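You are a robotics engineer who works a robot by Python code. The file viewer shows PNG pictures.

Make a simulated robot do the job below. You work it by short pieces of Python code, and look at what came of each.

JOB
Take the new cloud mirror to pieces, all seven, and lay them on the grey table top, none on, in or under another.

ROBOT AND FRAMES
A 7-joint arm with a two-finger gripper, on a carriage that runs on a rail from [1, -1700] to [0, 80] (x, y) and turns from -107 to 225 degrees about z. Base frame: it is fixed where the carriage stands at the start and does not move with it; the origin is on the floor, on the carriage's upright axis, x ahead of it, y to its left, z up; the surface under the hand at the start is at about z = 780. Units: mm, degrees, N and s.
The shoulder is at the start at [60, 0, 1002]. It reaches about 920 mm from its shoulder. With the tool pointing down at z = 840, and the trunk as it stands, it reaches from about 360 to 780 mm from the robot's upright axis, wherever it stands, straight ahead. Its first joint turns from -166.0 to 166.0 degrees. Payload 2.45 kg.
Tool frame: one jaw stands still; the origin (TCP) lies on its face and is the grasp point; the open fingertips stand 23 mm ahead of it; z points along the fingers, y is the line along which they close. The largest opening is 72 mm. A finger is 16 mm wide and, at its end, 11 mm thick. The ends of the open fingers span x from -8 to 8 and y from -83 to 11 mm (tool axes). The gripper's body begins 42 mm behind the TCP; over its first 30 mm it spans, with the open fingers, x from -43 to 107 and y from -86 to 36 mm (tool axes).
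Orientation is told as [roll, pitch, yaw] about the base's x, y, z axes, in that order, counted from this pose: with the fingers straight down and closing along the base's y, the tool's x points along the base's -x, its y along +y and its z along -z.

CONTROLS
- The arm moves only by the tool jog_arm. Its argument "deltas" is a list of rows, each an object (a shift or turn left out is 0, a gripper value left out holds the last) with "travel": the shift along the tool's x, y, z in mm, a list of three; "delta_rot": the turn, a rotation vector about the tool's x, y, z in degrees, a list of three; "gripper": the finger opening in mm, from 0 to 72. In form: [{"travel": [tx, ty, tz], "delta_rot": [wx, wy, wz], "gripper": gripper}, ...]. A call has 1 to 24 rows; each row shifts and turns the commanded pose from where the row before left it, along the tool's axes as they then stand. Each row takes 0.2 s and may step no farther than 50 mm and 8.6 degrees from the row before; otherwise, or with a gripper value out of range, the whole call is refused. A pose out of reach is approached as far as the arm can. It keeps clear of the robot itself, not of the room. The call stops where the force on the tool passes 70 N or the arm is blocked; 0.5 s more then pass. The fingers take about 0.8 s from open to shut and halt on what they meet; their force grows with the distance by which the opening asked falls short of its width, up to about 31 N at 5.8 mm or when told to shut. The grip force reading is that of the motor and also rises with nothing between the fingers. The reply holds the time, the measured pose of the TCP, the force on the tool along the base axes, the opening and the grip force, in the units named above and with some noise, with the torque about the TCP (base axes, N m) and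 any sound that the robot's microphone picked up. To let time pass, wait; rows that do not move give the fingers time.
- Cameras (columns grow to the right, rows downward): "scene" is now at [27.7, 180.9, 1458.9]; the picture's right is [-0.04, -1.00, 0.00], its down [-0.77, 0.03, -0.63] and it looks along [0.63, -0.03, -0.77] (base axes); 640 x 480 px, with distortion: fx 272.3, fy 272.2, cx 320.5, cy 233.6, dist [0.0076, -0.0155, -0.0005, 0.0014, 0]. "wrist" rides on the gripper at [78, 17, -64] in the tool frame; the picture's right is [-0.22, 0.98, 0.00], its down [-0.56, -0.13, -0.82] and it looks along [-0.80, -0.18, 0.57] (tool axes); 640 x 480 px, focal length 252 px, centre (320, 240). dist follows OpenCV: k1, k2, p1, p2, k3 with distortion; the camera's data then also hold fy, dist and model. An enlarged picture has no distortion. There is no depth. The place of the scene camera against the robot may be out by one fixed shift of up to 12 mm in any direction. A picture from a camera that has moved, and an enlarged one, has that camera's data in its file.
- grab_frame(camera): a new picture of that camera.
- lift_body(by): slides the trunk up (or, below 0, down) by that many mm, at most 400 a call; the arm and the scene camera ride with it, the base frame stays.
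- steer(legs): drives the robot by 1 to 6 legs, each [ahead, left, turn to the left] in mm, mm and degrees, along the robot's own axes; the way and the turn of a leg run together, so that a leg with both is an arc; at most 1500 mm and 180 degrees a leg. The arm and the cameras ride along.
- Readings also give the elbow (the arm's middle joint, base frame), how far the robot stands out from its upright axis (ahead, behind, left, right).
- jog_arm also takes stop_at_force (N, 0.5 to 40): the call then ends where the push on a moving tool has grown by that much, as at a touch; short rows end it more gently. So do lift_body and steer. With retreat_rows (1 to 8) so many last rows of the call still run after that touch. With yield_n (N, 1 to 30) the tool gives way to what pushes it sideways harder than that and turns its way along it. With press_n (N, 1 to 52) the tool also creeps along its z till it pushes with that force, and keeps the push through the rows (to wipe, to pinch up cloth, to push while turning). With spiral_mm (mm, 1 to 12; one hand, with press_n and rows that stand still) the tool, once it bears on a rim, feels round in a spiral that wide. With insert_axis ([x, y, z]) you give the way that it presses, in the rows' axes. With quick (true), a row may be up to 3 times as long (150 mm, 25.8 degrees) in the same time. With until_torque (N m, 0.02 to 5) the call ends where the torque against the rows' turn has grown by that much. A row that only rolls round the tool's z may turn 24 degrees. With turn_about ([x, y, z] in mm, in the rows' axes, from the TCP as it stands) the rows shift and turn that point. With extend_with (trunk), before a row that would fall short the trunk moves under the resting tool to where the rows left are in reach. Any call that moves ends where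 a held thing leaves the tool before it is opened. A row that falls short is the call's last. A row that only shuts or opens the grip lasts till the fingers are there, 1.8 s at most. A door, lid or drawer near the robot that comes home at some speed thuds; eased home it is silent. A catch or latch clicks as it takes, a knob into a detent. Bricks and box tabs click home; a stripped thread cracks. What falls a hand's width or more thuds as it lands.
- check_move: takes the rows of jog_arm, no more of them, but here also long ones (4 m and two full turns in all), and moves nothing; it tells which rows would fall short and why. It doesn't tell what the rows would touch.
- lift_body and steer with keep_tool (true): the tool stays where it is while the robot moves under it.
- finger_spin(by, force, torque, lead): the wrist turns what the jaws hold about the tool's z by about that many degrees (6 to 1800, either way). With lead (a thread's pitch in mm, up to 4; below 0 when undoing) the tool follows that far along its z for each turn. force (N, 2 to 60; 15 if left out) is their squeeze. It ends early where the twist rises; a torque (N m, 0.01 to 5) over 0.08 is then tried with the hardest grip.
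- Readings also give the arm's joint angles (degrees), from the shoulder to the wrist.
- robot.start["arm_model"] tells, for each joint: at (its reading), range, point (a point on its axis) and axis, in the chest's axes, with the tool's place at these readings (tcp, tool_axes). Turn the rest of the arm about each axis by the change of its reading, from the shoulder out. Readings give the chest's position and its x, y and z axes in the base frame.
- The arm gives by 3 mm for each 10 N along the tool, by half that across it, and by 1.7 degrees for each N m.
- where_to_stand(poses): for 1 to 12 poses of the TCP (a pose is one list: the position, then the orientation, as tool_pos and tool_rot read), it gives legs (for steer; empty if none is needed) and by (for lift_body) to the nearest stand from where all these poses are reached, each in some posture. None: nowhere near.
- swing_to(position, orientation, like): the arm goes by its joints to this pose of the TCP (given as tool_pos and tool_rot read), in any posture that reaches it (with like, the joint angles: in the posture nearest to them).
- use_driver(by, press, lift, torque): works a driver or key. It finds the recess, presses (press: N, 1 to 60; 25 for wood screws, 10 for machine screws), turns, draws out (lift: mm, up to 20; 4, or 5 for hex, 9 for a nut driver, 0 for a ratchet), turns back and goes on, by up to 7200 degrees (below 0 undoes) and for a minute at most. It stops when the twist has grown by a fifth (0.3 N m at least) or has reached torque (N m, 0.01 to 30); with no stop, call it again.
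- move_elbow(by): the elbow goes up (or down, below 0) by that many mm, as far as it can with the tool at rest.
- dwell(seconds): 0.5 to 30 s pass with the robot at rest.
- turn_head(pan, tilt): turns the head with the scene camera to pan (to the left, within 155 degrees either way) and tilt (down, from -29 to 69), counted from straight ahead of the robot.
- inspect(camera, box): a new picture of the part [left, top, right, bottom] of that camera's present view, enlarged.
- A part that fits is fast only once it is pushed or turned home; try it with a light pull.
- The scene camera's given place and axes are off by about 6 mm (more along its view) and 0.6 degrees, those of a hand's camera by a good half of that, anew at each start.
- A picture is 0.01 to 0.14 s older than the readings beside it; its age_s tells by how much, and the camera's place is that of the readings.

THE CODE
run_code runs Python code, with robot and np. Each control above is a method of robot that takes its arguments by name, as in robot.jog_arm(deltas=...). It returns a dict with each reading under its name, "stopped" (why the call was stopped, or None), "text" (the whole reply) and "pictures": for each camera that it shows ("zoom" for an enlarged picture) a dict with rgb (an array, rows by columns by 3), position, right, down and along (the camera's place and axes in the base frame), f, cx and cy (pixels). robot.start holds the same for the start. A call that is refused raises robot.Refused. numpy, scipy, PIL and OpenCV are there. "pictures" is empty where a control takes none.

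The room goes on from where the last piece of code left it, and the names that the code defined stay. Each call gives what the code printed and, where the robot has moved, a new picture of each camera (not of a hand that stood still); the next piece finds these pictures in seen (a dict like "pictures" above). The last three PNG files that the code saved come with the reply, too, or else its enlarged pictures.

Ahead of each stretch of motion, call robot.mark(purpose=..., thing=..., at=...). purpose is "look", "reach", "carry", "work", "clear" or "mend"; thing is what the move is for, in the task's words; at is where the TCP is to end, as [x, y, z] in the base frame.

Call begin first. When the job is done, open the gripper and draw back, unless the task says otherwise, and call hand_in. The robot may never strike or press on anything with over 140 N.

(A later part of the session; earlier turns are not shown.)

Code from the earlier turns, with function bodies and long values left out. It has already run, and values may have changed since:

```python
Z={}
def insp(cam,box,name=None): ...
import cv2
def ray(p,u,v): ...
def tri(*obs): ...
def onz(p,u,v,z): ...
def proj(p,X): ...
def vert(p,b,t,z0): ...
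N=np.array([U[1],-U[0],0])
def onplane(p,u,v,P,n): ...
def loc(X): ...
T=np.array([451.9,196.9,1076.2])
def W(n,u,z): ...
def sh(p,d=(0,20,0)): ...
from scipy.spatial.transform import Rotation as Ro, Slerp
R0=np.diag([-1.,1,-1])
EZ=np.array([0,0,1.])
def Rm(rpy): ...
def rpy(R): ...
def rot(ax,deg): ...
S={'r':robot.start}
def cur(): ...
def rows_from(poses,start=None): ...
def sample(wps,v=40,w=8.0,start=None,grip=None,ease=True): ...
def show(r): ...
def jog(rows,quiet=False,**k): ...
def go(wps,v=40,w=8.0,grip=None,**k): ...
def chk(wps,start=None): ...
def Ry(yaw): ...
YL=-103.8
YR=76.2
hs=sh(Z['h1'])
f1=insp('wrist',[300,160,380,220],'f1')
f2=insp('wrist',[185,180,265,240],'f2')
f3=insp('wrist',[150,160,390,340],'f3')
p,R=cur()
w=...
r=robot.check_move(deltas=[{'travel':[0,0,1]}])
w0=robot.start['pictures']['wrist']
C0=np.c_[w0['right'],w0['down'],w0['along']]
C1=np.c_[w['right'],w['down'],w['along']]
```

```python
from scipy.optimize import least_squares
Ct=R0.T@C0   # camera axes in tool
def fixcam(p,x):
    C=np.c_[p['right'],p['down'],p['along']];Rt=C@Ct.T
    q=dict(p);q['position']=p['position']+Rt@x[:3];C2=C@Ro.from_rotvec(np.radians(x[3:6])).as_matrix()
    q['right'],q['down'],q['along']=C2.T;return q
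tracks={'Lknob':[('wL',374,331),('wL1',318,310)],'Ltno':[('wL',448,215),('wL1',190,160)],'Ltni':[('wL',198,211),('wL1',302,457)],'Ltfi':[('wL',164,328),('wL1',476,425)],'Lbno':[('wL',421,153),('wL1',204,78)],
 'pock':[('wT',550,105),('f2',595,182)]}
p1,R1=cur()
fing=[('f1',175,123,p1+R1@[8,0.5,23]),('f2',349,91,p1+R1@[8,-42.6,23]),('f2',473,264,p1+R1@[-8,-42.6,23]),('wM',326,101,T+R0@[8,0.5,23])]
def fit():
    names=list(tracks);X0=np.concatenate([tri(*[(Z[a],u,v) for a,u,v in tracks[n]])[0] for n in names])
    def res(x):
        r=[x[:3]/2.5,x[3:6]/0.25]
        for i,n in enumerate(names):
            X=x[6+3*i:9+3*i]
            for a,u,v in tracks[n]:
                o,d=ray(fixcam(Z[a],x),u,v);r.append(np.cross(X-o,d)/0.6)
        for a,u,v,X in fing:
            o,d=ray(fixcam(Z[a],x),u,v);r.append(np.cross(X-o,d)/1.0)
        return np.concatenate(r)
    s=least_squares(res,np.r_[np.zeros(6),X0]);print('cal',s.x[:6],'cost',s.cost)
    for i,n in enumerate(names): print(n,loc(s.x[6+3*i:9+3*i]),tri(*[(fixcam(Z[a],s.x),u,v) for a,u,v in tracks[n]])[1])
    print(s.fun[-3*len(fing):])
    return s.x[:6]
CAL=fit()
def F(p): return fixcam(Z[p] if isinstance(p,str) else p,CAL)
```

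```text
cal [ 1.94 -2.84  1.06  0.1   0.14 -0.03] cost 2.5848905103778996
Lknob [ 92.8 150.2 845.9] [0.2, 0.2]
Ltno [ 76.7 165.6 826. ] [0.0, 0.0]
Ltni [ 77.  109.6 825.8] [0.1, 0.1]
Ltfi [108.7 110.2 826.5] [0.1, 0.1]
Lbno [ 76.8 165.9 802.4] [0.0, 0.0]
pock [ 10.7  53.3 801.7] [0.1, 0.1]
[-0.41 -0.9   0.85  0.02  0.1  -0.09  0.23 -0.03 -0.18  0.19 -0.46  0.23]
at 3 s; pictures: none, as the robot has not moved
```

```python
KL=W(92.8,150.2,846)
kr=onz(F('wR'),178,281,846);print('R knob',loc(kr),[loc(onz(F('wR'),*q,826)).tolist() for q in ((120,183),(334,186),(358,286))])
P=onz(F('wR'),420,167,802);P2=onz(F('wL'),100,183,802);print(loc(P),loc(P2))
out_px=[(165,22),(125,40),(105,68),(99,95),(103,120),(116,146),(90,165),(65,195),(55,235),(62,275),(90,312),(125,332),(152,343),(175,392),(220,432),(281,450),(325,446),(400,410),(455,380),(500,377),(545,355),(572,320),(581,275),(572,235),(550,205),(529,183),(552,155),(561,120),(553,85),(520,50),(480,32)]
OUT=np.array([loc(onplane(F('wM'),*q,(P+P2)/2,N)) for q in out_px]);print(OUT[:,1:].tolist())
def dens(a,k=6): return np.concatenate([np.linspace(a[i],a[i+1],k,endpoint=False) for i in range(len(a)-1)])
MP=np.array([W(q[0]+dn,q[1],q[2]) for q in dens(OUT) for dn in (0,6.5,13)])
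BOX=[([-17,-82,-76],[17,25,-42]),([-43,-16,-82],[-17,19,-45]),([55,-3,-105],[107,38,-50]),([30,0,-95],[70,25,-75]),([-9,-55,-42],[9,15,23])]
CYL=[(36,-112,-72),(43,-160,-112),(55,-240,-160)]
def clear(p,R,pts=None):
    q=((MP if pts is None else pts)-p)@R;d=[]
    for lo,hi in BOX: d.append(np.linalg.norm(np.maximum(0,np.maximum(np.array(lo)-q,q-np.array(hi))),axis=1).min())
    for r_,lo,hi in CYL: d.append(np.hypot(np.maximum(0,np.hypot(q[:,0],q[:,1])-r_),np.maximum(0,np.maximum(lo-q[:,2],q[:,2]-hi))).min())
    return round(min(d),1),int(np.argmin(d))
def kpose(K,yaw,tilt,half,ztip):
    # pad point 8 mm behind the fingertips lies on the knob's axis
    R=Ry(yaw)@rot([0,1,0],-tilt)
    return np.array([K[0],K[1],ztip+8])-R@np.array([0,-half,15]),R
for tilt in (0,8,12,15):
    print(tilt,'L',[(d,*map(float,clear(*kpose(KL,YL+d,tilt,18,830)))) for d in range(-75,76,15)])
    print(tilt,'R',[(d,*map(float,clear(*kpose(kr,YR+d,tilt,18,830)))) for d in range(-75,76,15)])
# ridges of the knob
for q in ((290,209),(341,210),(242,235),(221,273),(388,238),(414,316),(344,383),(296,382)):
    d=onz(F('wL1'),*q,842.5)-KL;print(q,round(np.hypot(d[0],d[1]),1),round(np.degrees(np.arctan2(d[1],d[0])),1))
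```

```text
R knob [  92.4 -156.   846. ] [[77.1, -171.0, 826.0], [76.7, -115.0, 826.0], [108.9, -115.5, 826.0]]
[ 86.7 -97.4 802. ] [ 86.4  93.4 802. ]
[[-83.7, 817.1], [-101.4, 832.2], [-107.6, 853.6], [-107.2, 872.8], [-102.7, 889.5], [-94.3, 905.7], [-103.5, 917.3], [-110.6, 934.5], [-110.4, 955.7], [-103.8, 975.1], [-90.3, 991.7], [-76.3, 1000.1], [-66.1, 1004.6], [-55.8, 1023.9], [-39.3, 1038.5], [-19.1, 1044.7], [-4.6, 1043.2], [20.9, 1030.0], [40.9, 1018.4], [56.8, 1017.0], [74.2, 1008.0], [87.0, 993.0], [94.7, 972.2], [95.2, 952.3], [89.3, 936.3], [82.5, 924.1], [95.4, 907.2], [103.8, 884.6], [104.6, 860.4], [93.0, 834.4], [74.9, 820.5]]
0 L [(-75, 0.0, 6.0), (-60, 0.0, 6.0), (-45, 0.0, 1.0), (-30, 0.0, 1.0), (-15, 4.6, 1.0), (0, 7.9, 1.0), (15, 11.7, 1.0), (30, 21.8, 1.0), (45, 13.7, 0.0), (60, 2.9, 0.0), (75, 0.0, 0.0)]
0 R [(-75, 0.0, 5.0), (-60, 0.0, 1.0), (-45, 0.0, 1.0), (-30, 0.0, 1.0), (-15, 0.0, 1.0), (0, 2.4, 1.0), (15, 8.5, 1.0), (30, 14.9, 6.0), (45, 11.2, 0.0), (60, 0.6, 0.0), (75, 0.0, 0.0)]
8 L [(-75, 2.4, 6.0), (-60, 5.9, 1.0), (-45, 3.5, 1.0), (-30, 8.3, 1.0), (-15, 14.7, 1.0), (0, 18.0, 1.0), (15, 20.0, 1.0), (30, 26.2, 1.0), (45, 21.7, 4.0), (60, 11.0, 0.0), (75, 0.0, 0.0)]
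8 R [(-75, 0.0, 5.0), (-60, 0.0, 1.0), (-45, 0.0, 1.0), (-30, 6.5, 1.0), (-15, 12.4, 1.0), (0, 15.4, 1.0), (15, 17.4, 1.0), (30, 23.2, 1.0), (45, 22.1, 4.0), (60, 12.9, 0.0), (75, 0.0, 0.0)]
12 L [(-75, 8.0, 0.0), (-60, 7.0, 1.0), (-45, 6.8, 1.0), (-30, 13.5, 1.0), (-15, 19.8, 1.0), (0, 23.2, 1.0), (15, 24.7, 1.0), (30, 29.4, 1.0), (45, 22.9, 4.0), (60, 13.9, 4.0), (75, 2.7, 0.0)]
12 R [(-75, 1.8, 5.0), (-60, 2.0, 1.0), (-45, 4.5, 1.0), (-30, 12.7, 1.0), (-15, 18.5, 1.0), (0, 21.5, 1.0), (15, 23.0, 1.0), (30, 26.9, 1.0), (45, 22.9, 4.0), (60, 14.6, 4.0), (75, 3.1, 0.0)]
15 L [(-75, 9.2, 0.0), (-60, 9.4, 1.0), (-45, 9.6, 1.0), (-30, 17.3, 1.0), (-15, 23.7, 1.0), (0, 27.0, 1.0), (15, 28.4, 1.0), (30, 32.0, 4.0), (45, 23.7, 4.0), (60, 14.7, 4.0), (75, 5.6, 0.0)]
15 R [(-75, 5.0, 1.0), (-60, 4.9, 1.0), (-45, 9.1, 1.0), (-30, 17.2, 1.0), (-15, 22.9, 1.0), (0, 25.9, 1.0), (15, 27.1, 1.0), (30, 30.1, 1.0), (45, 22.9, 4.0), (60, 15.0, 4.0), (75, 6.2, 0.0)]
(290, 209) 13.9 77.3
(341, 210) 13.9 48.3
(242, 235) 14.3 110.6
(221, 273) 14.6 138.4
(388, 238) 13.7 16.1
(414, 316) 14.0 -39.3
(344, 383) 15.2 -106.2
(296, 382) 15.4 -134.1
at 3 s; pictures: none, as the robot has not moved
```

```python
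KR=kr;TILT=15;D0=-37
pg,Rg=kpose(KL,YL+D0,TILT,19.5,831)
wps=[(pg-Rg[:,2]*35,Rg),(pg,Rg,14)]
print([clear(a[0],a[1]) for a in sample(wps)])
chk(wps+[kpose(KL,YL+D0+d,TILT,14,831) for d in (30,60,90)])
robot.mark(purpose='reach',thing='left thumb screw of the cloud mirror',at=pg.tolist())
go(wps,grip=39);print(pg,rpy(Rg))
insp('wrist',[180,110,420,290],'g1');insp('scene',[240,170,320,230])
```

```text
[(np.float64(47.5), 1), (np.float64(41.1), 1), (np.float64(35.6), 1), (np.float64(31.2), 1), (np.float64(26.6), 1), (np.float64(24.8), 1), (np.float64(24.8), 1), (np.float64(17.0), 1), (np.float64(13.4), 1)]
every row is in reach
t 5.5 stop None pos [650.1, 302.9, 853.6] loc [108.7 142.3 853.6] rot [-0.3, -15.0, -140.5] F [0.1, 0.1, -0.3] T [0.02, 0.01, 0.0] grip 38.6 0.0 J [-31.8, 69.9, -12.4, 41.5, -22.7, 101.3, 133.1]
  > joints allow a turn about the tool's z of: [100.0, -320.0]
[651.87 301.74 853.49] [   0.   -15.  -140.8]
at 6 s; pictures: scene, wrist, 037_zoom.png, 038_zoom.png
```

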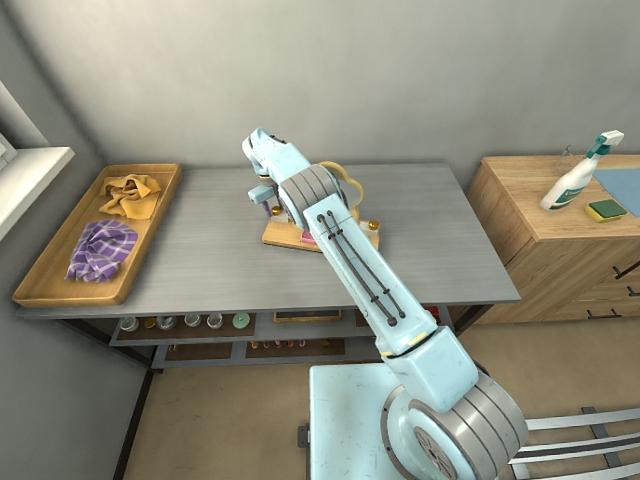

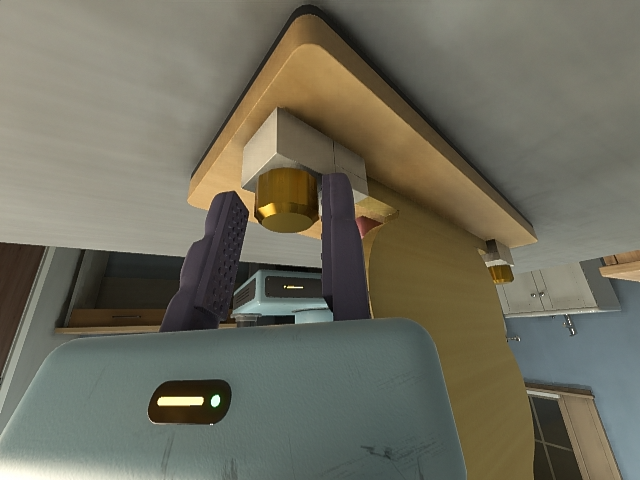

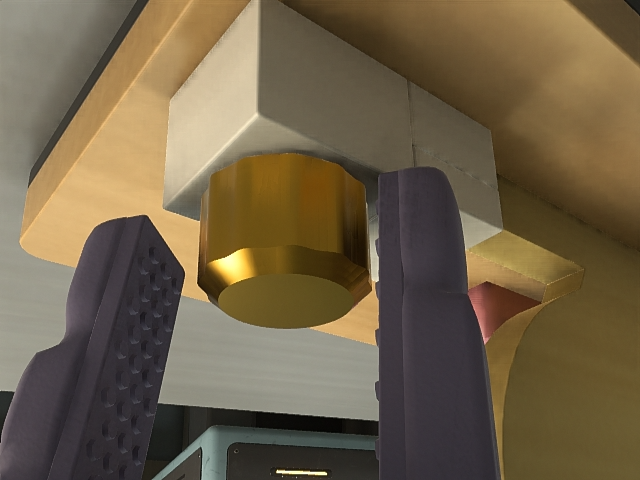

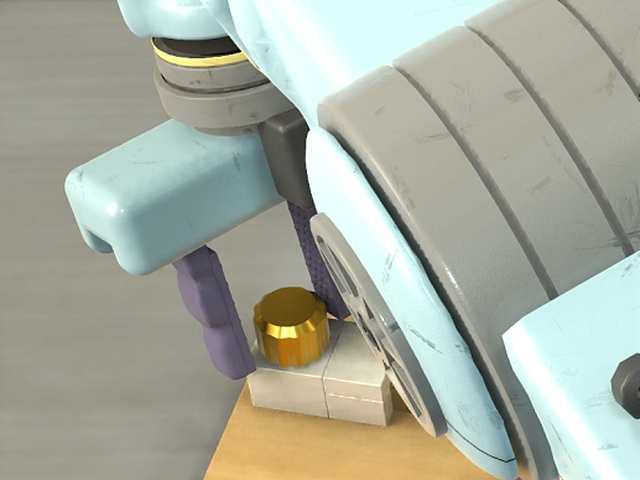

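```python
tracks['Lknob'].append(('g1',286,302));tracks['Ltno'].append(('g1',163,207));tracks['Ltfi'].append(('g1',503,229));tracks['Lbno'].append(('g1',170,98))
tracks['Ltfo']=[('wL1',400,111),('g1',258,116)]
CAL=fit()
p,R=cur();print(R.T@(Z['g1']['position']-p),S['r']['elbow'])
K=tri(*[(F(a),u,v) for a,u,v in tracks['Lknob']])[0];print(K,KL,R.T@(K-p),R.T@(K-[0,0,7]-p))
```

```text
cal [ 1.09 -3.13  1.36  0.34  0.12 -0.09] cost 3.962950783070076
Lknob [ 92.3 149.8 844.6] [0.2, 0.2, 0.1]
Ltno [ 76.3 165.3 824.3] [0.1, 0.2, 0.2]
Ltni [ 76.5 109.2 824.4] [0.1, 0.1]
Ltfi [108.6 109.7 824.7] [0.4, 0.3, 0.4]
Lbno [ 76.4 165.6 800.4] [0.1, 0.3, 0.3]
pock [ 10.3  53.  800.2] [0.2, 0.2]
Ltfo [108.1 165.5 824.9] [0.1, 0.1]
[-0.36 -0.77  0.72  0.01  0.02 -0.02  0.32 -0.16 -0.15  0.05 -0.44  0.11]
[ 79.33  18.73 -62.46] [396.9, 197.5, 1110.1]
[636.  314.1 844.6] [636.53 314.39 846.  ] [ -1.3  -17.56   9.76] [  0.51 -17.52  16.52]
at 6 s; pictures: none, as the robot has not moved
```

```python
KL=K
robot.mark(purpose='work',thing='left thumb screw of the cloud mirror',at=(p+R@[0,-4,0]).tolist())
r=jog([{'travel':[0,-3.8,0],'gripper':31},{'gripper':0},{},{}])
insp('wrist',[180,110,420,290],'g2');p,R=cur();print(R.T@(Z['g2']['position']-p),R.T@(KL-[0,0,7]-p))
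```

```text
t 6.6 stop None pos [648.4, 305.2, 853.0] loc [106.5 144.1 853. ] rot [-0.3, -15.0, -140.5] F [-0.6, 1.3, 1.2] T [-0.01, 0.01, 0.03] grip 27.4 31.1 J [-32.1, 69.7, -12.4, 42.1, -22.5, 100.8, 133.5]
  > mean force: [0.14, 0.91, -0.03]
  > joints allow a turn about the tool's z of: [100.0, -320.0]
[ 78.72  17.05 -63.53] [  0.21 -14.67  15.96]
at 7 s; pictures: scene, wrist, 041_zoom.png
```

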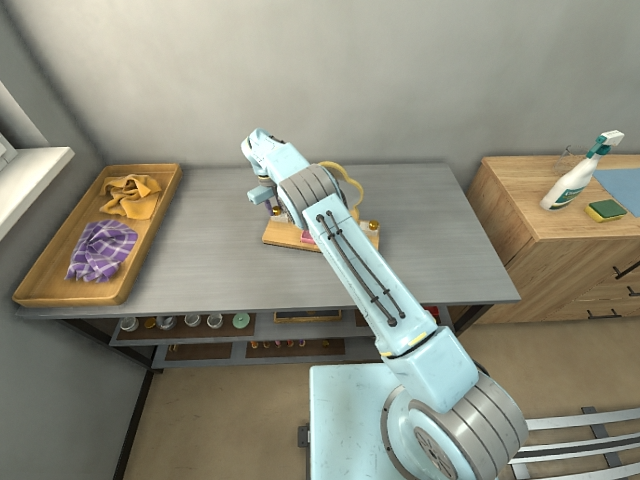

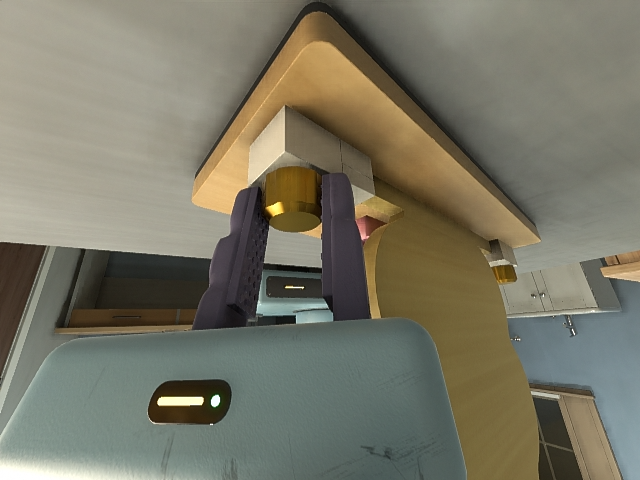

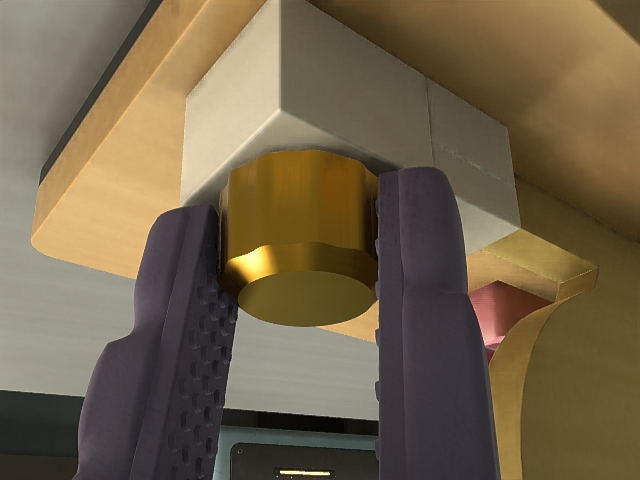

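```python
AX=Rg.T@EZ;PIV=[0.3,-13.8,16];print(AX)
def turn_rows(deg,n,rise=0): return [{'delta_rot':(AX*deg/n).tolist(),'travel':(AX*rise/n).tolist()} for _ in range(n)]
r=jog(turn_rows(30,5,0.2),turn_about=PIV,until_torque=0.6)
g=insp('wrist',[180,110,420,290],'g3')
PT={n:tri(*[(F(a),u,v) for a,u,v in tracks[n]])[0] for n in tracks}
for n in PT: print(n,proj(F(g),PT[n]))
```

```text
[-0.26  0.   -0.97]
t 8.0 stop None pos [651.2, 312.9, 853.2] loc [107.4 152.2 853.2] rot [-0.6, -15.1, -110.6] F [-9.5, -1.5, 2.7] T [-0.02, 0.02, -0.01] grip 27.4 30.8 J [-32.9, 68.7, -7.7, 43.8, -30.9, 95.6, 111.7]
  > joints allow a turn about the tool's z of: [120.0, -290.0]
Lknob [303.34 288.99]
Ltno [171.   155.17]
Ltni [313.34 291.29]
Ltfi [445.36 265.69]
Lbno [179.05  39.04]
pock [203.64 324.95]
Ltfo [355.09 106.65]
at 8 s; pictures: scene, wrist, 044_zoom.png
```

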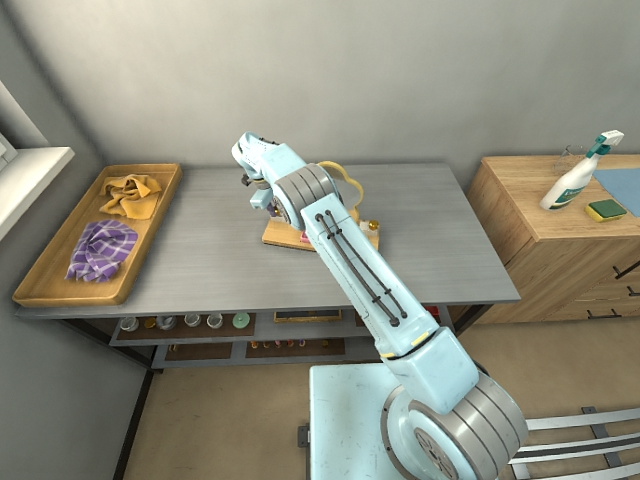

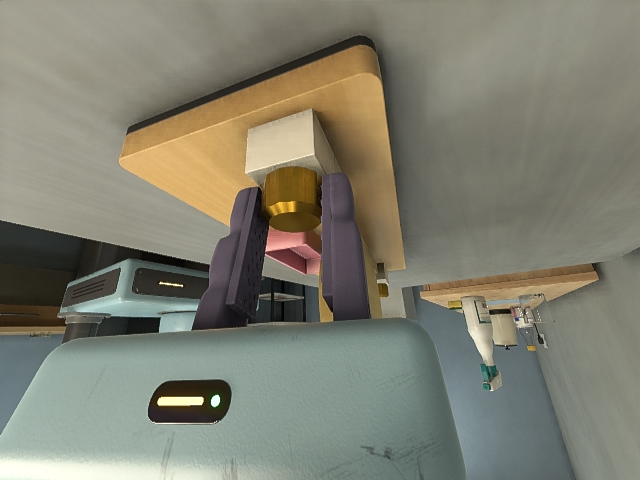

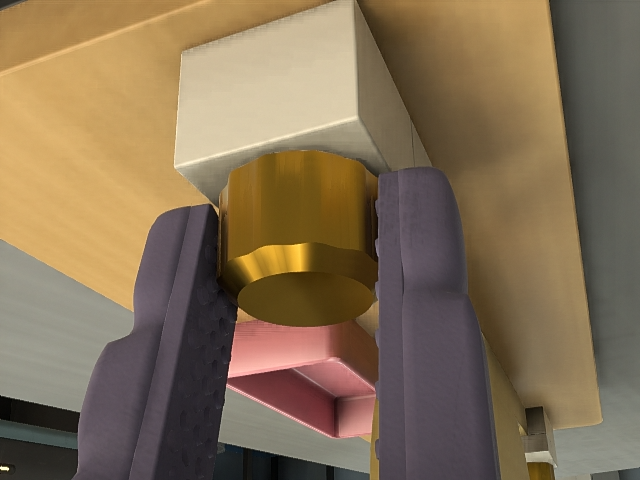

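```python
def turn_rows(deg,n,shift,R):
    out=[];shift=np.array(shift,float)
    for i in range(n):
        out.append({'delta_rot':(AX*deg/n).tolist(),'travel':(R.T@shift/n).tolist()});R=R@rot(AX,deg/n)
    return out
r=jog(turn_rows(60,8,[-1.2,0,1.0],cur()[1])+[{},{}],turn_about=PIV)
g=insp('wrist',[180,110,420,290],'g4')
p,R=cur();print(p+R@PIV)
for n in PT: print(n,proj(F(g),PT[n]))
```

```text
t 10.0 stop None pos [642.3, 326.0, 853.0] loc [ 95.6 162.8 853. ] rot [-0.4, -14.7, -50.6] F [-6.1, -0.5, 0.3] T [0.06, -0.04, -0.06] grip 27.4 31.0 J [-31.6, 59.8, 3.3, 63.3, -39.3, 67.3, 76.9]
  > mean force: [-5.88, -2.05, 0.35]
  > joints allow a turn about the tool's z of: [180.0, -260.0]
[633.93 314.28 837.54]
Lknob [313.98 289.31]
Ltno [284.75  92.97]
Ltni [128.12 251.65]
Ltfi [265.82 292.01]
Lbno [285.92 -30.35]
pock [-280.79  165.72]
Ltfo [440.27 175.92]
at 10 s; pictures: scene, wrist, 047_zoom.png
```

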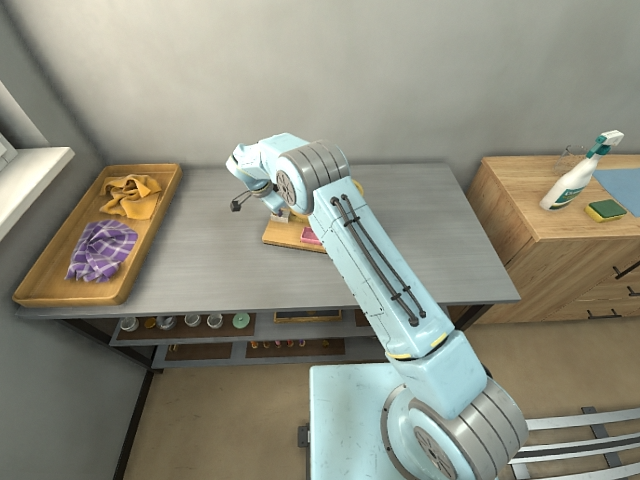

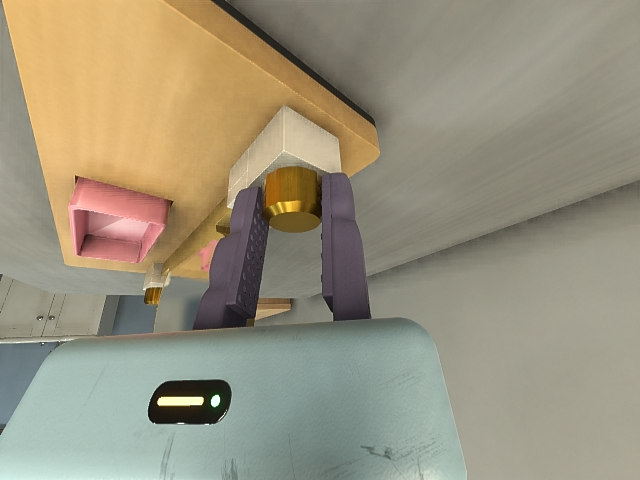

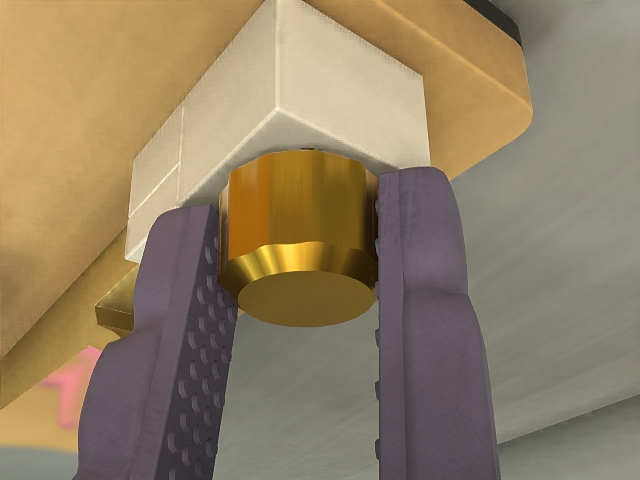

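```python
PROF=np.cumsum([4.5]+[8.1]*10+[4.5])
def back(K,Y,corr=(0,0,0)):
    corr=np.array(corr,float)
    st=kpose(K,Y+D0+90,TILT,13.8,831);ps=[(*kpose(K,Y+D0+90,TILT,13.8,831),38),(*kpose(K,Y+D0+90,TILT,18.6,831),38)]
    for a in PROF:
        p,R=kpose(K,Y+D0+90-a,TILT,18.6,831);ps.append((p+corr*a/90,R,38))
    r=jog(rows_from(ps,st),quiet=True)
    return r
def fwd(K,Y,rise=2.0,corr=(-0.5,0,0),h0=18.6):
    corr=np.array(corr,float)+[0,0,rise]
    st=kpose(K,Y+D0,TILT,h0,831);ps=[(*kpose(K,Y+D0,TILT,13.8,831),31),(*kpose(K,Y+D0,TILT,13.8,831),0)]
    for a in PROF:
        p,R=kpose(K,Y+D0+a,TILT,13.8,831);ps.append((p+corr*a/90,R,0))
    rows=rows_from(ps,st);rows[1]={'gripper':0}
    r=jog(rows+[{},{}],quiet=True)
    p,R=cur();print('t',r['time'],'piv',p+R@PIV,r['tool_rot'],'F',r['mean force'],'T',r['torque'],'grip',r['grip_width'])
    return r
def knobtop(name=None):
    g=insp('wrist',[240,140,360,230+10],name);return g
back(KL,YL,(-0.2,0,-0.6));p,R=cur();print(p+R@[0.3,-18.6,16],S['r']['tool_rot']);insp('wrist',[180,110,420,290],'g5')
fwd(KL,YL);insp('wrist',[180,110,420,290],'g6')
```

```text
[634.99 314.37 836.  ] [-0.4, -15.1, -140.8]
t 17.4 piv [635.08 312.3  836.6 ] [-0.2, -14.8, -50.7] F [-3.12, -1.57, -4.15] T [0.02, -0.06, -0.03] grip 27.2
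at 17 s; pictures: scene, wrist, 050_zoom.png, 052_zoom.png
```

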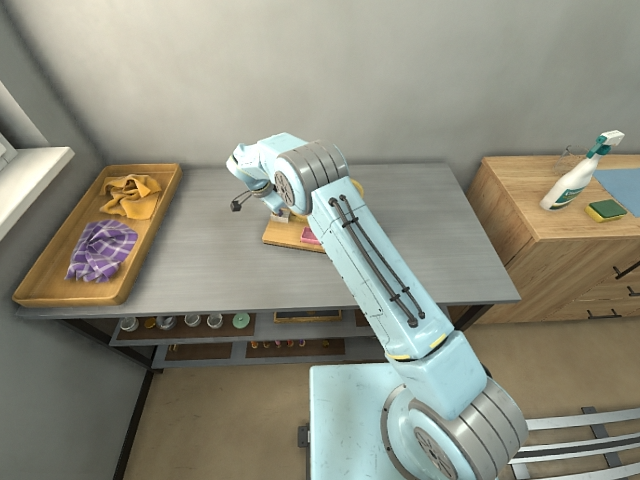

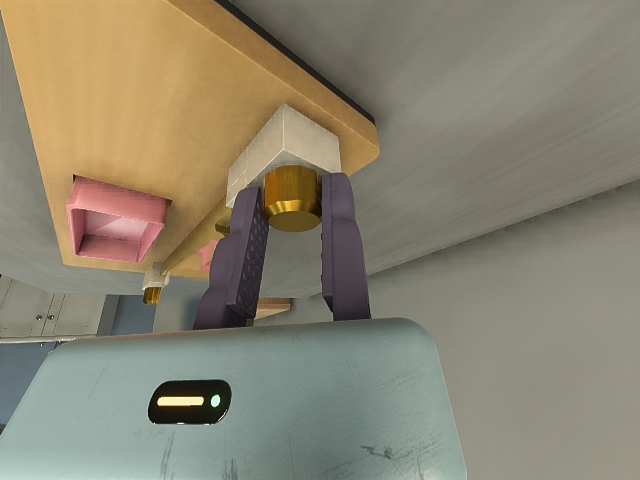

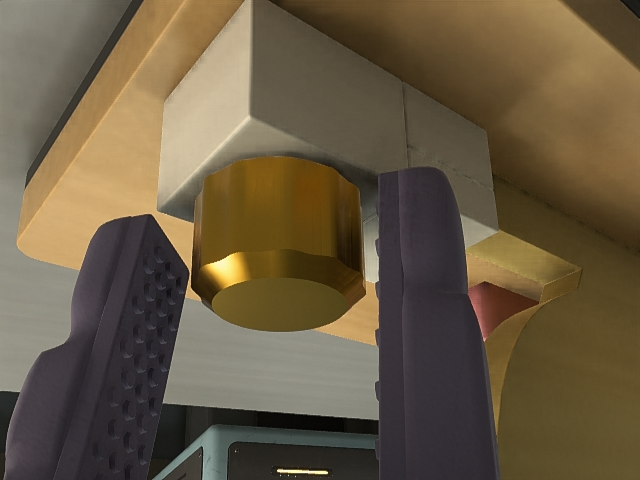

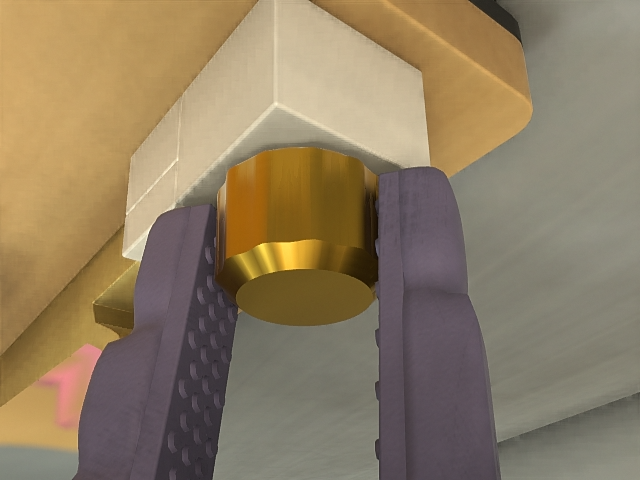

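```python
def strokes(K,Y,n,cf=(-0.5,0,0)):
    for i in range(n):
        r=back(K,Y,(-cf[0],-cf[1],-1.5))
        if r['stopped'] or np.linalg.norm(r['force'])>5: show(r);break
        r=fwd(K,Y,corr=cf);f=np.array(r['mean force'])
        if r['stopped'] or f[2]>-1.6 or np.hypot(f[0],f[1])>10: break
    insp('wrist',[180,110,420,290],'g')
strokes(KL,YL,4)
```

```text
t 25.2 piv [634.5  312.28 838.8 ] [-0.2, -14.8, -50.6] F [-2.74, -3.73, -3.02] T [0.03, -0.11, -0.03] grip 27.3
t 33.5 piv [635.24 314.94 839.09] [-0.2, -14.6, -50.7] F [-4.62, -0.69, -6.57] T [0.05, -0.08, -0.04] grip 27.0
t 40.8 piv [633.86 313.71 842.55] [-0.4, -14.8, -51.0] F [-9.07, -3.57, -0.39] T [0.04, -0.03, -0.08] grip 27.1
at 41 s; pictures: scene, wrist, 060_zoom.png
```

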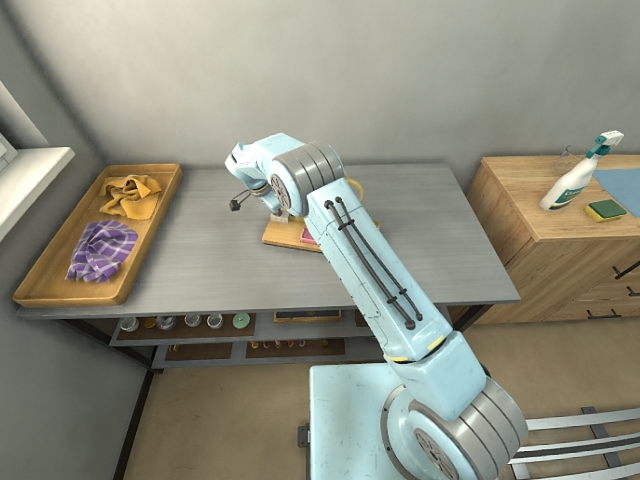

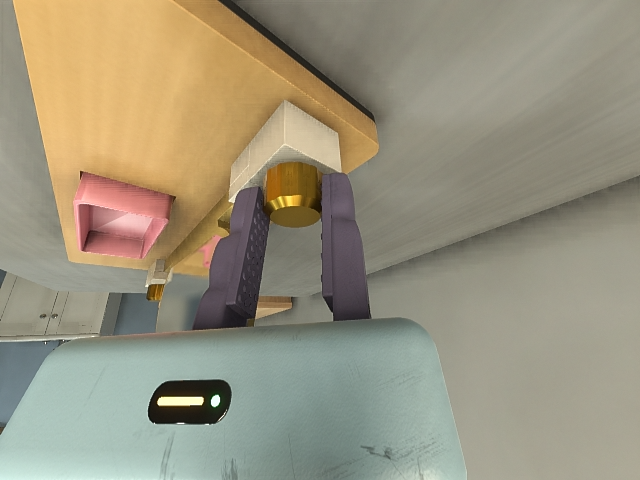

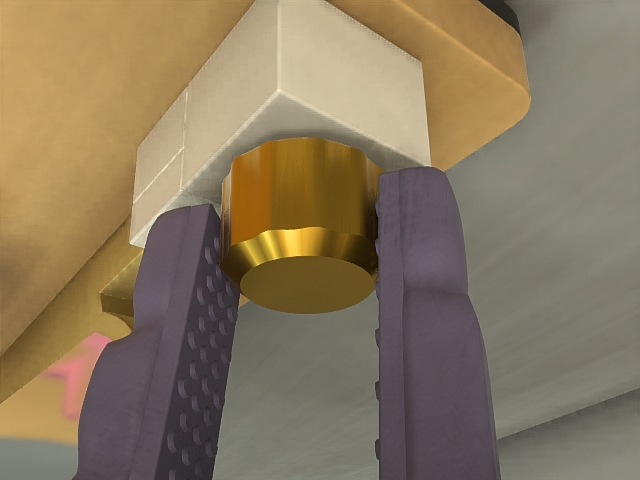

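```python
def shift(d,n=1,still=2,**k):
    R=cur()[1];return jog([{'travel':(R.T@np.array(d,float)/n).tolist()}]*n+[{}]*still,**k)
def campos(g,obs):
    g=F(g);A=np.zeros((3,3));b=np.zeros(3)
    for n,u,v in obs:
        o,d=ray(g,u,v);M=np.eye(3)-np.outer(d,d);A+=M;b+=M@PT[n]
    c=np.linalg.solve(A,b);q=dict(g);q['position']=c;return q,c-g['position']
def knobz(q,u,v,K):
    o,d=ray(q,u,v);s=((K[:2]-o[:2])@d[:2])/(d[:2]@d[:2]);return o+s*d
for nm,obs,k in (('g4',[('Ltno',277,107),('Ltni',126,259),('Ltfo',431,185)],(306,296)),('g6',[('Ltno',275,102),('Ltni',122,256),('Ltfo',430,180)],(305,294.5)),('g',[('Ltno',279,91),('Ltni',130,244),('Ltfo',430,169)],(305,282))):
    q,d=campos(nm,obs);print(nm,q['position'],d,knobz(q,*k,KL))
r=shift([-1,-0.4,2])
insp('wrist',[180,110,420,290],'g')
```

```text
g4 [597.3  408.26 892.91] [-0.01  3.08 -0.02] [635.87 314.05 844.41]
g6 [597.72 407.3  892.6 ] [ 1.1   1.24 -0.42] [636.03 314.11 844.7 ]
g [597.37 409.29 896.18] [ 1.76  2.01 -0.16] [635.54 313.92 845.19]
t 41.5 stop None pos [642.5, 325.4, 858.0] loc [ 96.  162.3 858. ] rot [-0.4, -14.7, -50.7] F [-4.7, -0.7, -4.0] T [0.07, 0.0, -0.05] grip 27.1 30.8 J [-33.4, 59.6, -0.5, 63.2, -35.3, 67.2, 74.8]
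  > mean force: [-4.46, -0.67, -3.82]
  > joints allow a turn about the tool's z of: [180.0, -260.0]
at 42 s; pictures: scene, wrist, 063_zoom.png
```

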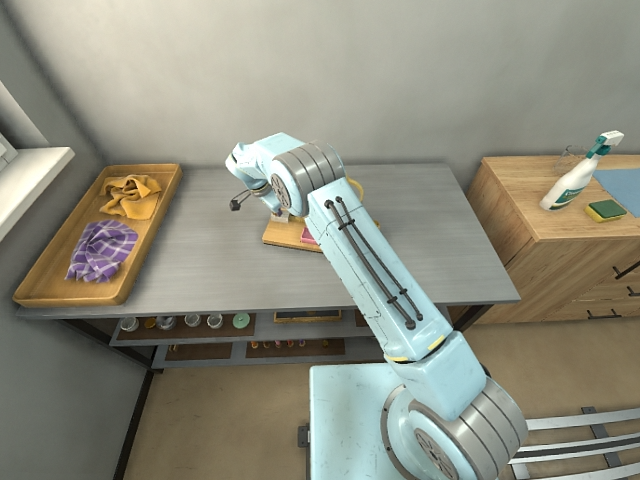

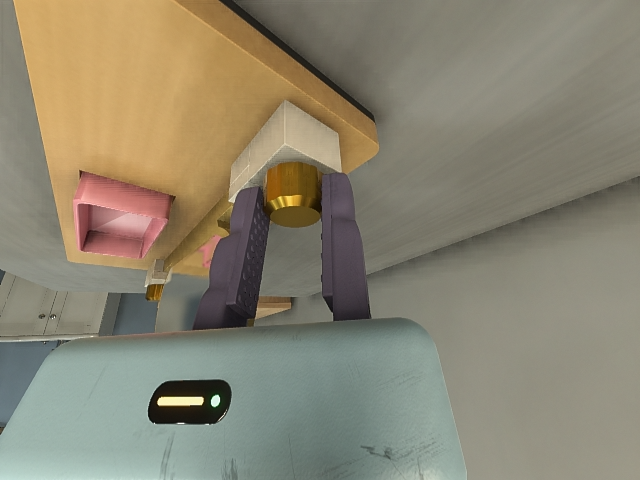

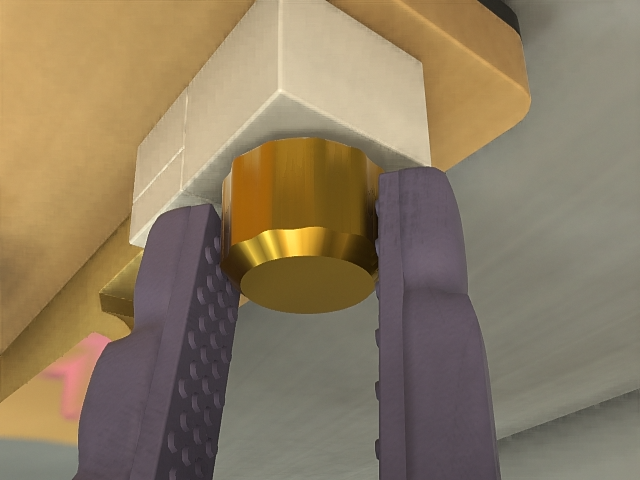

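```python
TPL=cv2.cvtColor(Z['g1']['rgb'],cv2.COLOR_RGB2BGR)[215:340,200:370]
def knob_off():
    g=insp('wrist',[180,110,420,290],'gb');im=cv2.cvtColor(g['rgb'],cv2.COLOR_RGB2BGR)
    m=cv2.matchTemplate(im[175:380,160:410],TPL,cv2.TM_CCOEFF_NORMED);_,s,_,l=cv2.minMaxLoc(m)
    return l[0]-40,l[1]-40,round(s,2)
ST={'n':5,'extra':4.0}
def strokes(K,Y,n,ref,cf=(-0.7,-0.2,0)):
    for i in range(n):
        r=back(K,Y,np.array([-cf[0],-cf[1],-1.9-ST['extra']])+ST.get('xy',0));ST['extra']=0
        if r['stopped'] or np.linalg.norm(r['force'])>5: show(r);break
        p,R=cur();pv=p+R@[0.3,-18.6,16];du,dv,s=knob_off();print(' open piv',pv,du,dv,s)
        e=np.r_[np.array(ref)-pv[:2],0];ST['xy']=0.4*e
        if s>0.7: ST['extra']=0.6*(-dv/5.7)
        r=fwd(K,Y,rise=2.2,corr=cf);f=np.array(r['mean force']);ST['n']+=1
        if r['stopped'] or np.hypot(f[0],f[1])>13: break
        if f[2]>-1.8:
            r=shift([0.12*f[0],0.12*f[1],1.8],quiet=True);ST['extra']+=1.8;print('  pull',r['mean force'])
            if r['mean force'][2]>-2: print('FREE?');break
    print('strokes',ST['n']);insp('wrist',[180,110,420,290],'g')
strokes(KL,YL,4,(635.2,313.8))
```

```text
open piv [637.   315.57 839.82] -2 -6 0.99
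t 49.0 piv [635.44 312.97 839.08] [-0.1, -14.9, -50.6] F [-3.07, -4.41, -0.54] T [0.04, -0.07, -0.03] grip 27.4
  pull [-1.22, -3.89, -2.75]
 open piv [635.69 312.74 838.61] -13 1 0.97
t 57.5 piv [636.24 311.79 838.87] [0.0, -15.0, -50.8] F [2.01, 0.13, -2.48] T [0.02, 0.04, 0.06] grip 26.8
 open piv [635.25 314.62 838.41] -5 -1 0.99
t 64.5 piv [634.54 311.88 838.78] [-0.1, -14.8, -50.5] F [2.3, 0.49, -3.15] T [0.05, 0.02, 0.01] grip 27.2
 open piv [637.65 312.01 838.1 ] -12 1 0.97
t 71.8 piv [635.73 313.16 839.74] [0.1, -15.0, -50.5] F [3.85, 1.7, -4.07] T [0.04, -0.02, 0.05] grip 27.0
strokes 9
at 72 s; pictures: scene, wrist, 073_zoom.png, 076_zoom.png, 078_zoom.png
```

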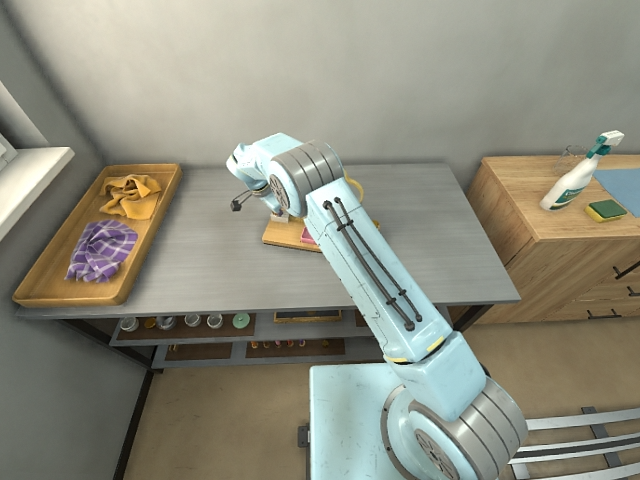

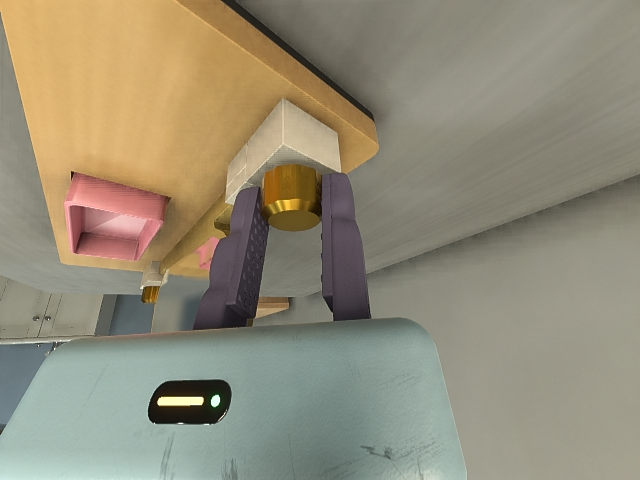

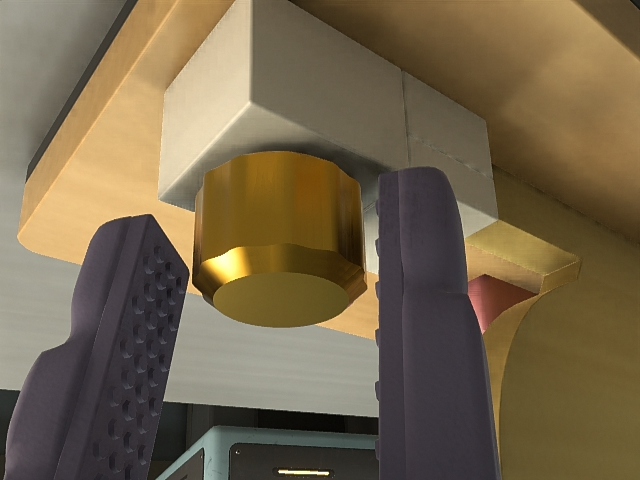

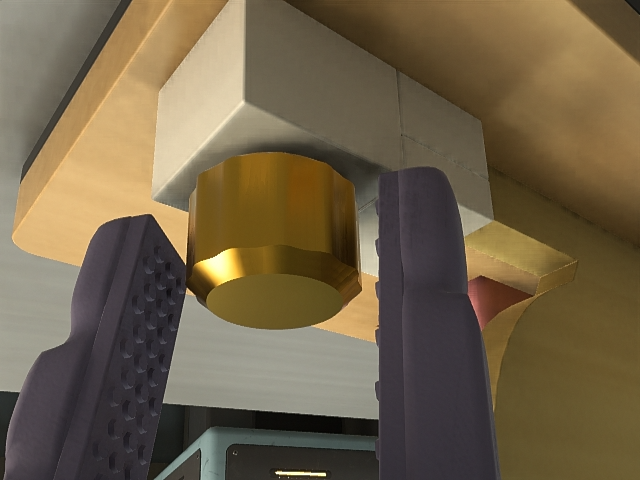

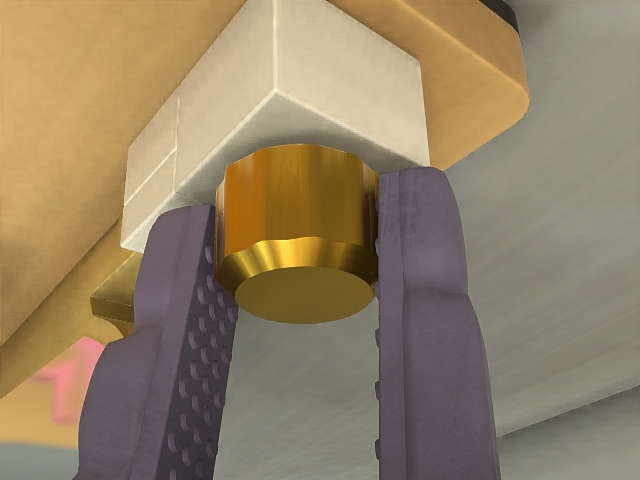

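```python
def strokes(K,Y,n,ref,cf=(-0.6,-0.2,0)):
    for i in range(n):
        r=back(K,Y,np.array([-cf[0],-cf[1],-1.9-ST['extra']])+ST.get('xy',0));ST['extra']=0
        if r['stopped'] or np.linalg.norm(r['force'])>5: show(r);break
        p,R=cur();pv=p+R@[0.3,-18.6,16];du,dv,s=knob_off();print(' open piv',pv,du,dv,s)
        e=np.r_[np.array(ref)-pv[:2],0];h0=18.6
        if s>0.7:
            ST['extra']=0.6*(-dv/5.7);h0=18.6+0.7*np.clip(ST.get('h1',17.7)-du/6-18.6,-2.5,2.5);e=e-(e@R[:,1])*R[:,1]
        ST['xy']=0.35*e
        r=fwd(K,Y,rise=2.2,corr=cf,h0=h0);f=np.array(r['mean force']);ST['n']+=1
        if r['stopped'] or np.hypot(f[0],f[1])>13: break
        if f[2]>-1.8:
            r=shift([0.12*f[0],0.12*f[1],1.8],quiet=True);ST['extra']+=1.8;print('  pull',r['mean force'])
            if r['mean force'][2]>-2: print('FREE?');break
    print('strokes',ST['n']);insp('wrist',[180,110,420,290],'g')
strokes(KL,YL,4,(635.2,313.8))
```

```text
open piv [633.27 314.84 841.  ] -1 -10 0.94
t 79.1 piv [635.32 313.1  841.17] [0.0, -15.1, -51.0] F [4.27, -3.95, -3.28] T [0.01, 0.0, 0.07] grip 27.3
 open piv [635.73 314.67 841.27] -2 -3 0.98
t 86.4 piv [635.97 312.82 840.81] [-0.2, -14.9, -50.3] F [1.62, -2.54, -1.92] T [0.06, 0.01, 0.06] grip 27.4
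 open piv [634.34 314.07 840.48] -6 -3 0.97
t 93.4 piv [635.21 313.66 840.11] [-0.2, -14.9, -50.6] F [1.79, -2.39, -3.68] T [0.05, -0.04, 0.04] grip 27.2
 open piv [635.37 313.67 839.24] -6 1 0.97
t 100.9 piv [634.57 312.41 841.24] [0.1, -14.9, -50.7] F [1.49, -2.05, -3.75] T [0.0, -0.1, 0.02] grip 27.3
strokes 13
at 101 s; pictures: scene, wrist, 087_zoom.png, 090_zoom.png, 092_zoom.png
```

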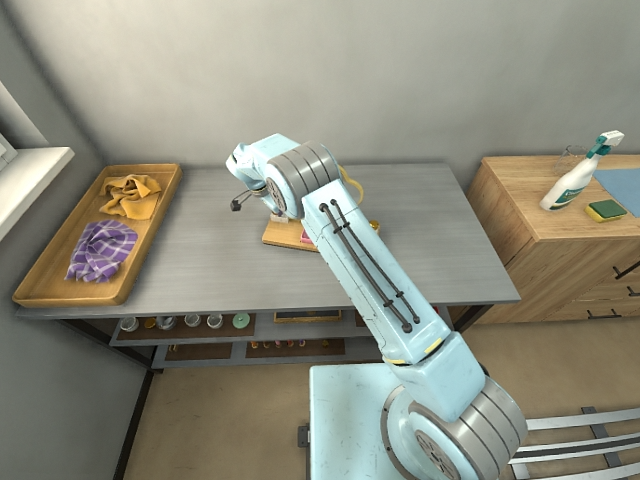

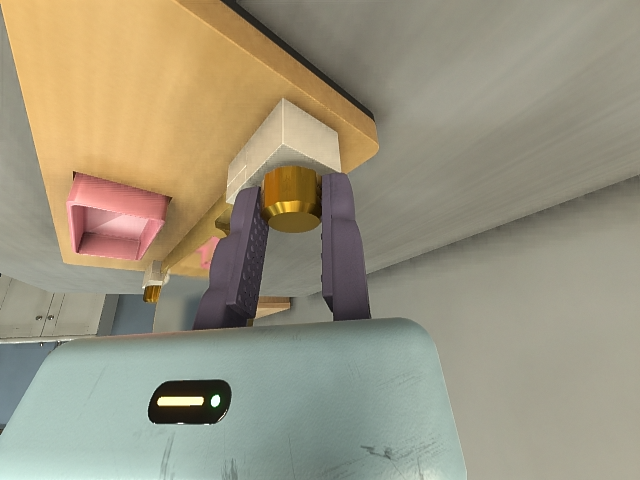

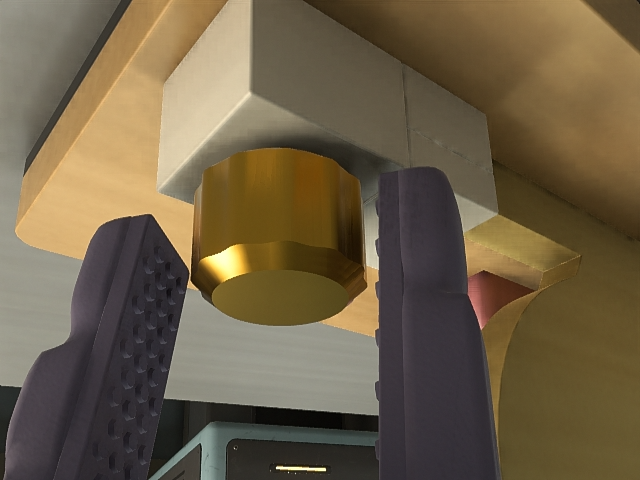

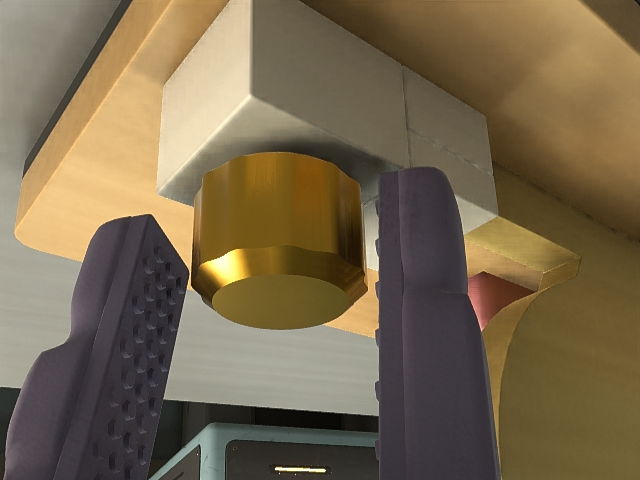

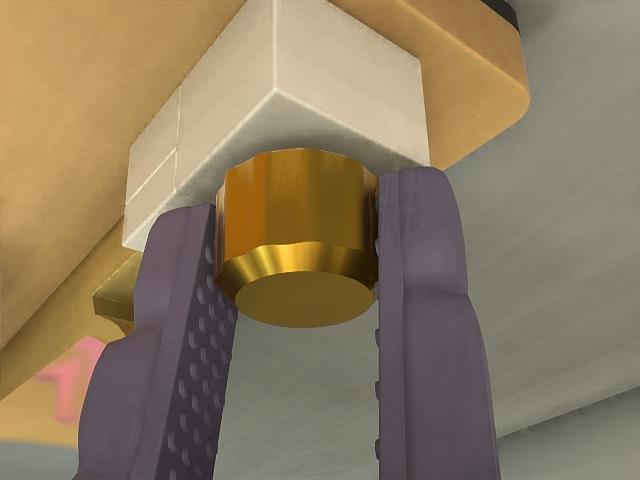

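```python
strokes(KL,YL,4,(635.2,313.8));print(S['r']['joint angles'],S['r']['elbow'])
```

```text
open piv [635.51 315.17 841.51] -3 -5 0.99
t 108.6 piv [635.84 313.67 842.18] [-0.1, -14.9, -50.6] F [-1.2, -1.7, -0.11] T [0.0, -0.04, -0.01] grip 27.2
  pull [-0.83, -0.62, -2.34]
 open piv [636.63 314.11 840.92] -10 -1 0.97
t 116.2 piv [635.22 312.93 841.27] [0.0, -15.1, -50.5] F [5.32, -2.03, -2.91] T [0.08, 0.0, 0.04] grip 26.8
 open piv [636.7  313.48 840.83] -12 2 0.96
t 123.5 piv [635.97 311.8  840.2 ] [-0.1, -15.1, -51.1] F [3.19, -4.12, -3.7] T [0.05, -0.11, 0.06] grip 27.3
 open piv [633.99 314.04 841.81] -3 -7 0.96
t 130.9 piv [633.71 313.34 844.95] [0.0, -14.7, -50.7] F [0.22, -1.21, -1.18] T [0.02, 0.02, 0.04] grip 27.0
  pull [-0.11, -0.09, -0.6]
FREE?
strokes 17
[-35.6, 59.1, -5.2, 63.4, -30.4, 66.4, 72.4] [359.2, 210.2, 1176.5]
at 132 s; pictures: scene, wrist, 102_zoom.png, 105_zoom.png, 108_zoom.png
```

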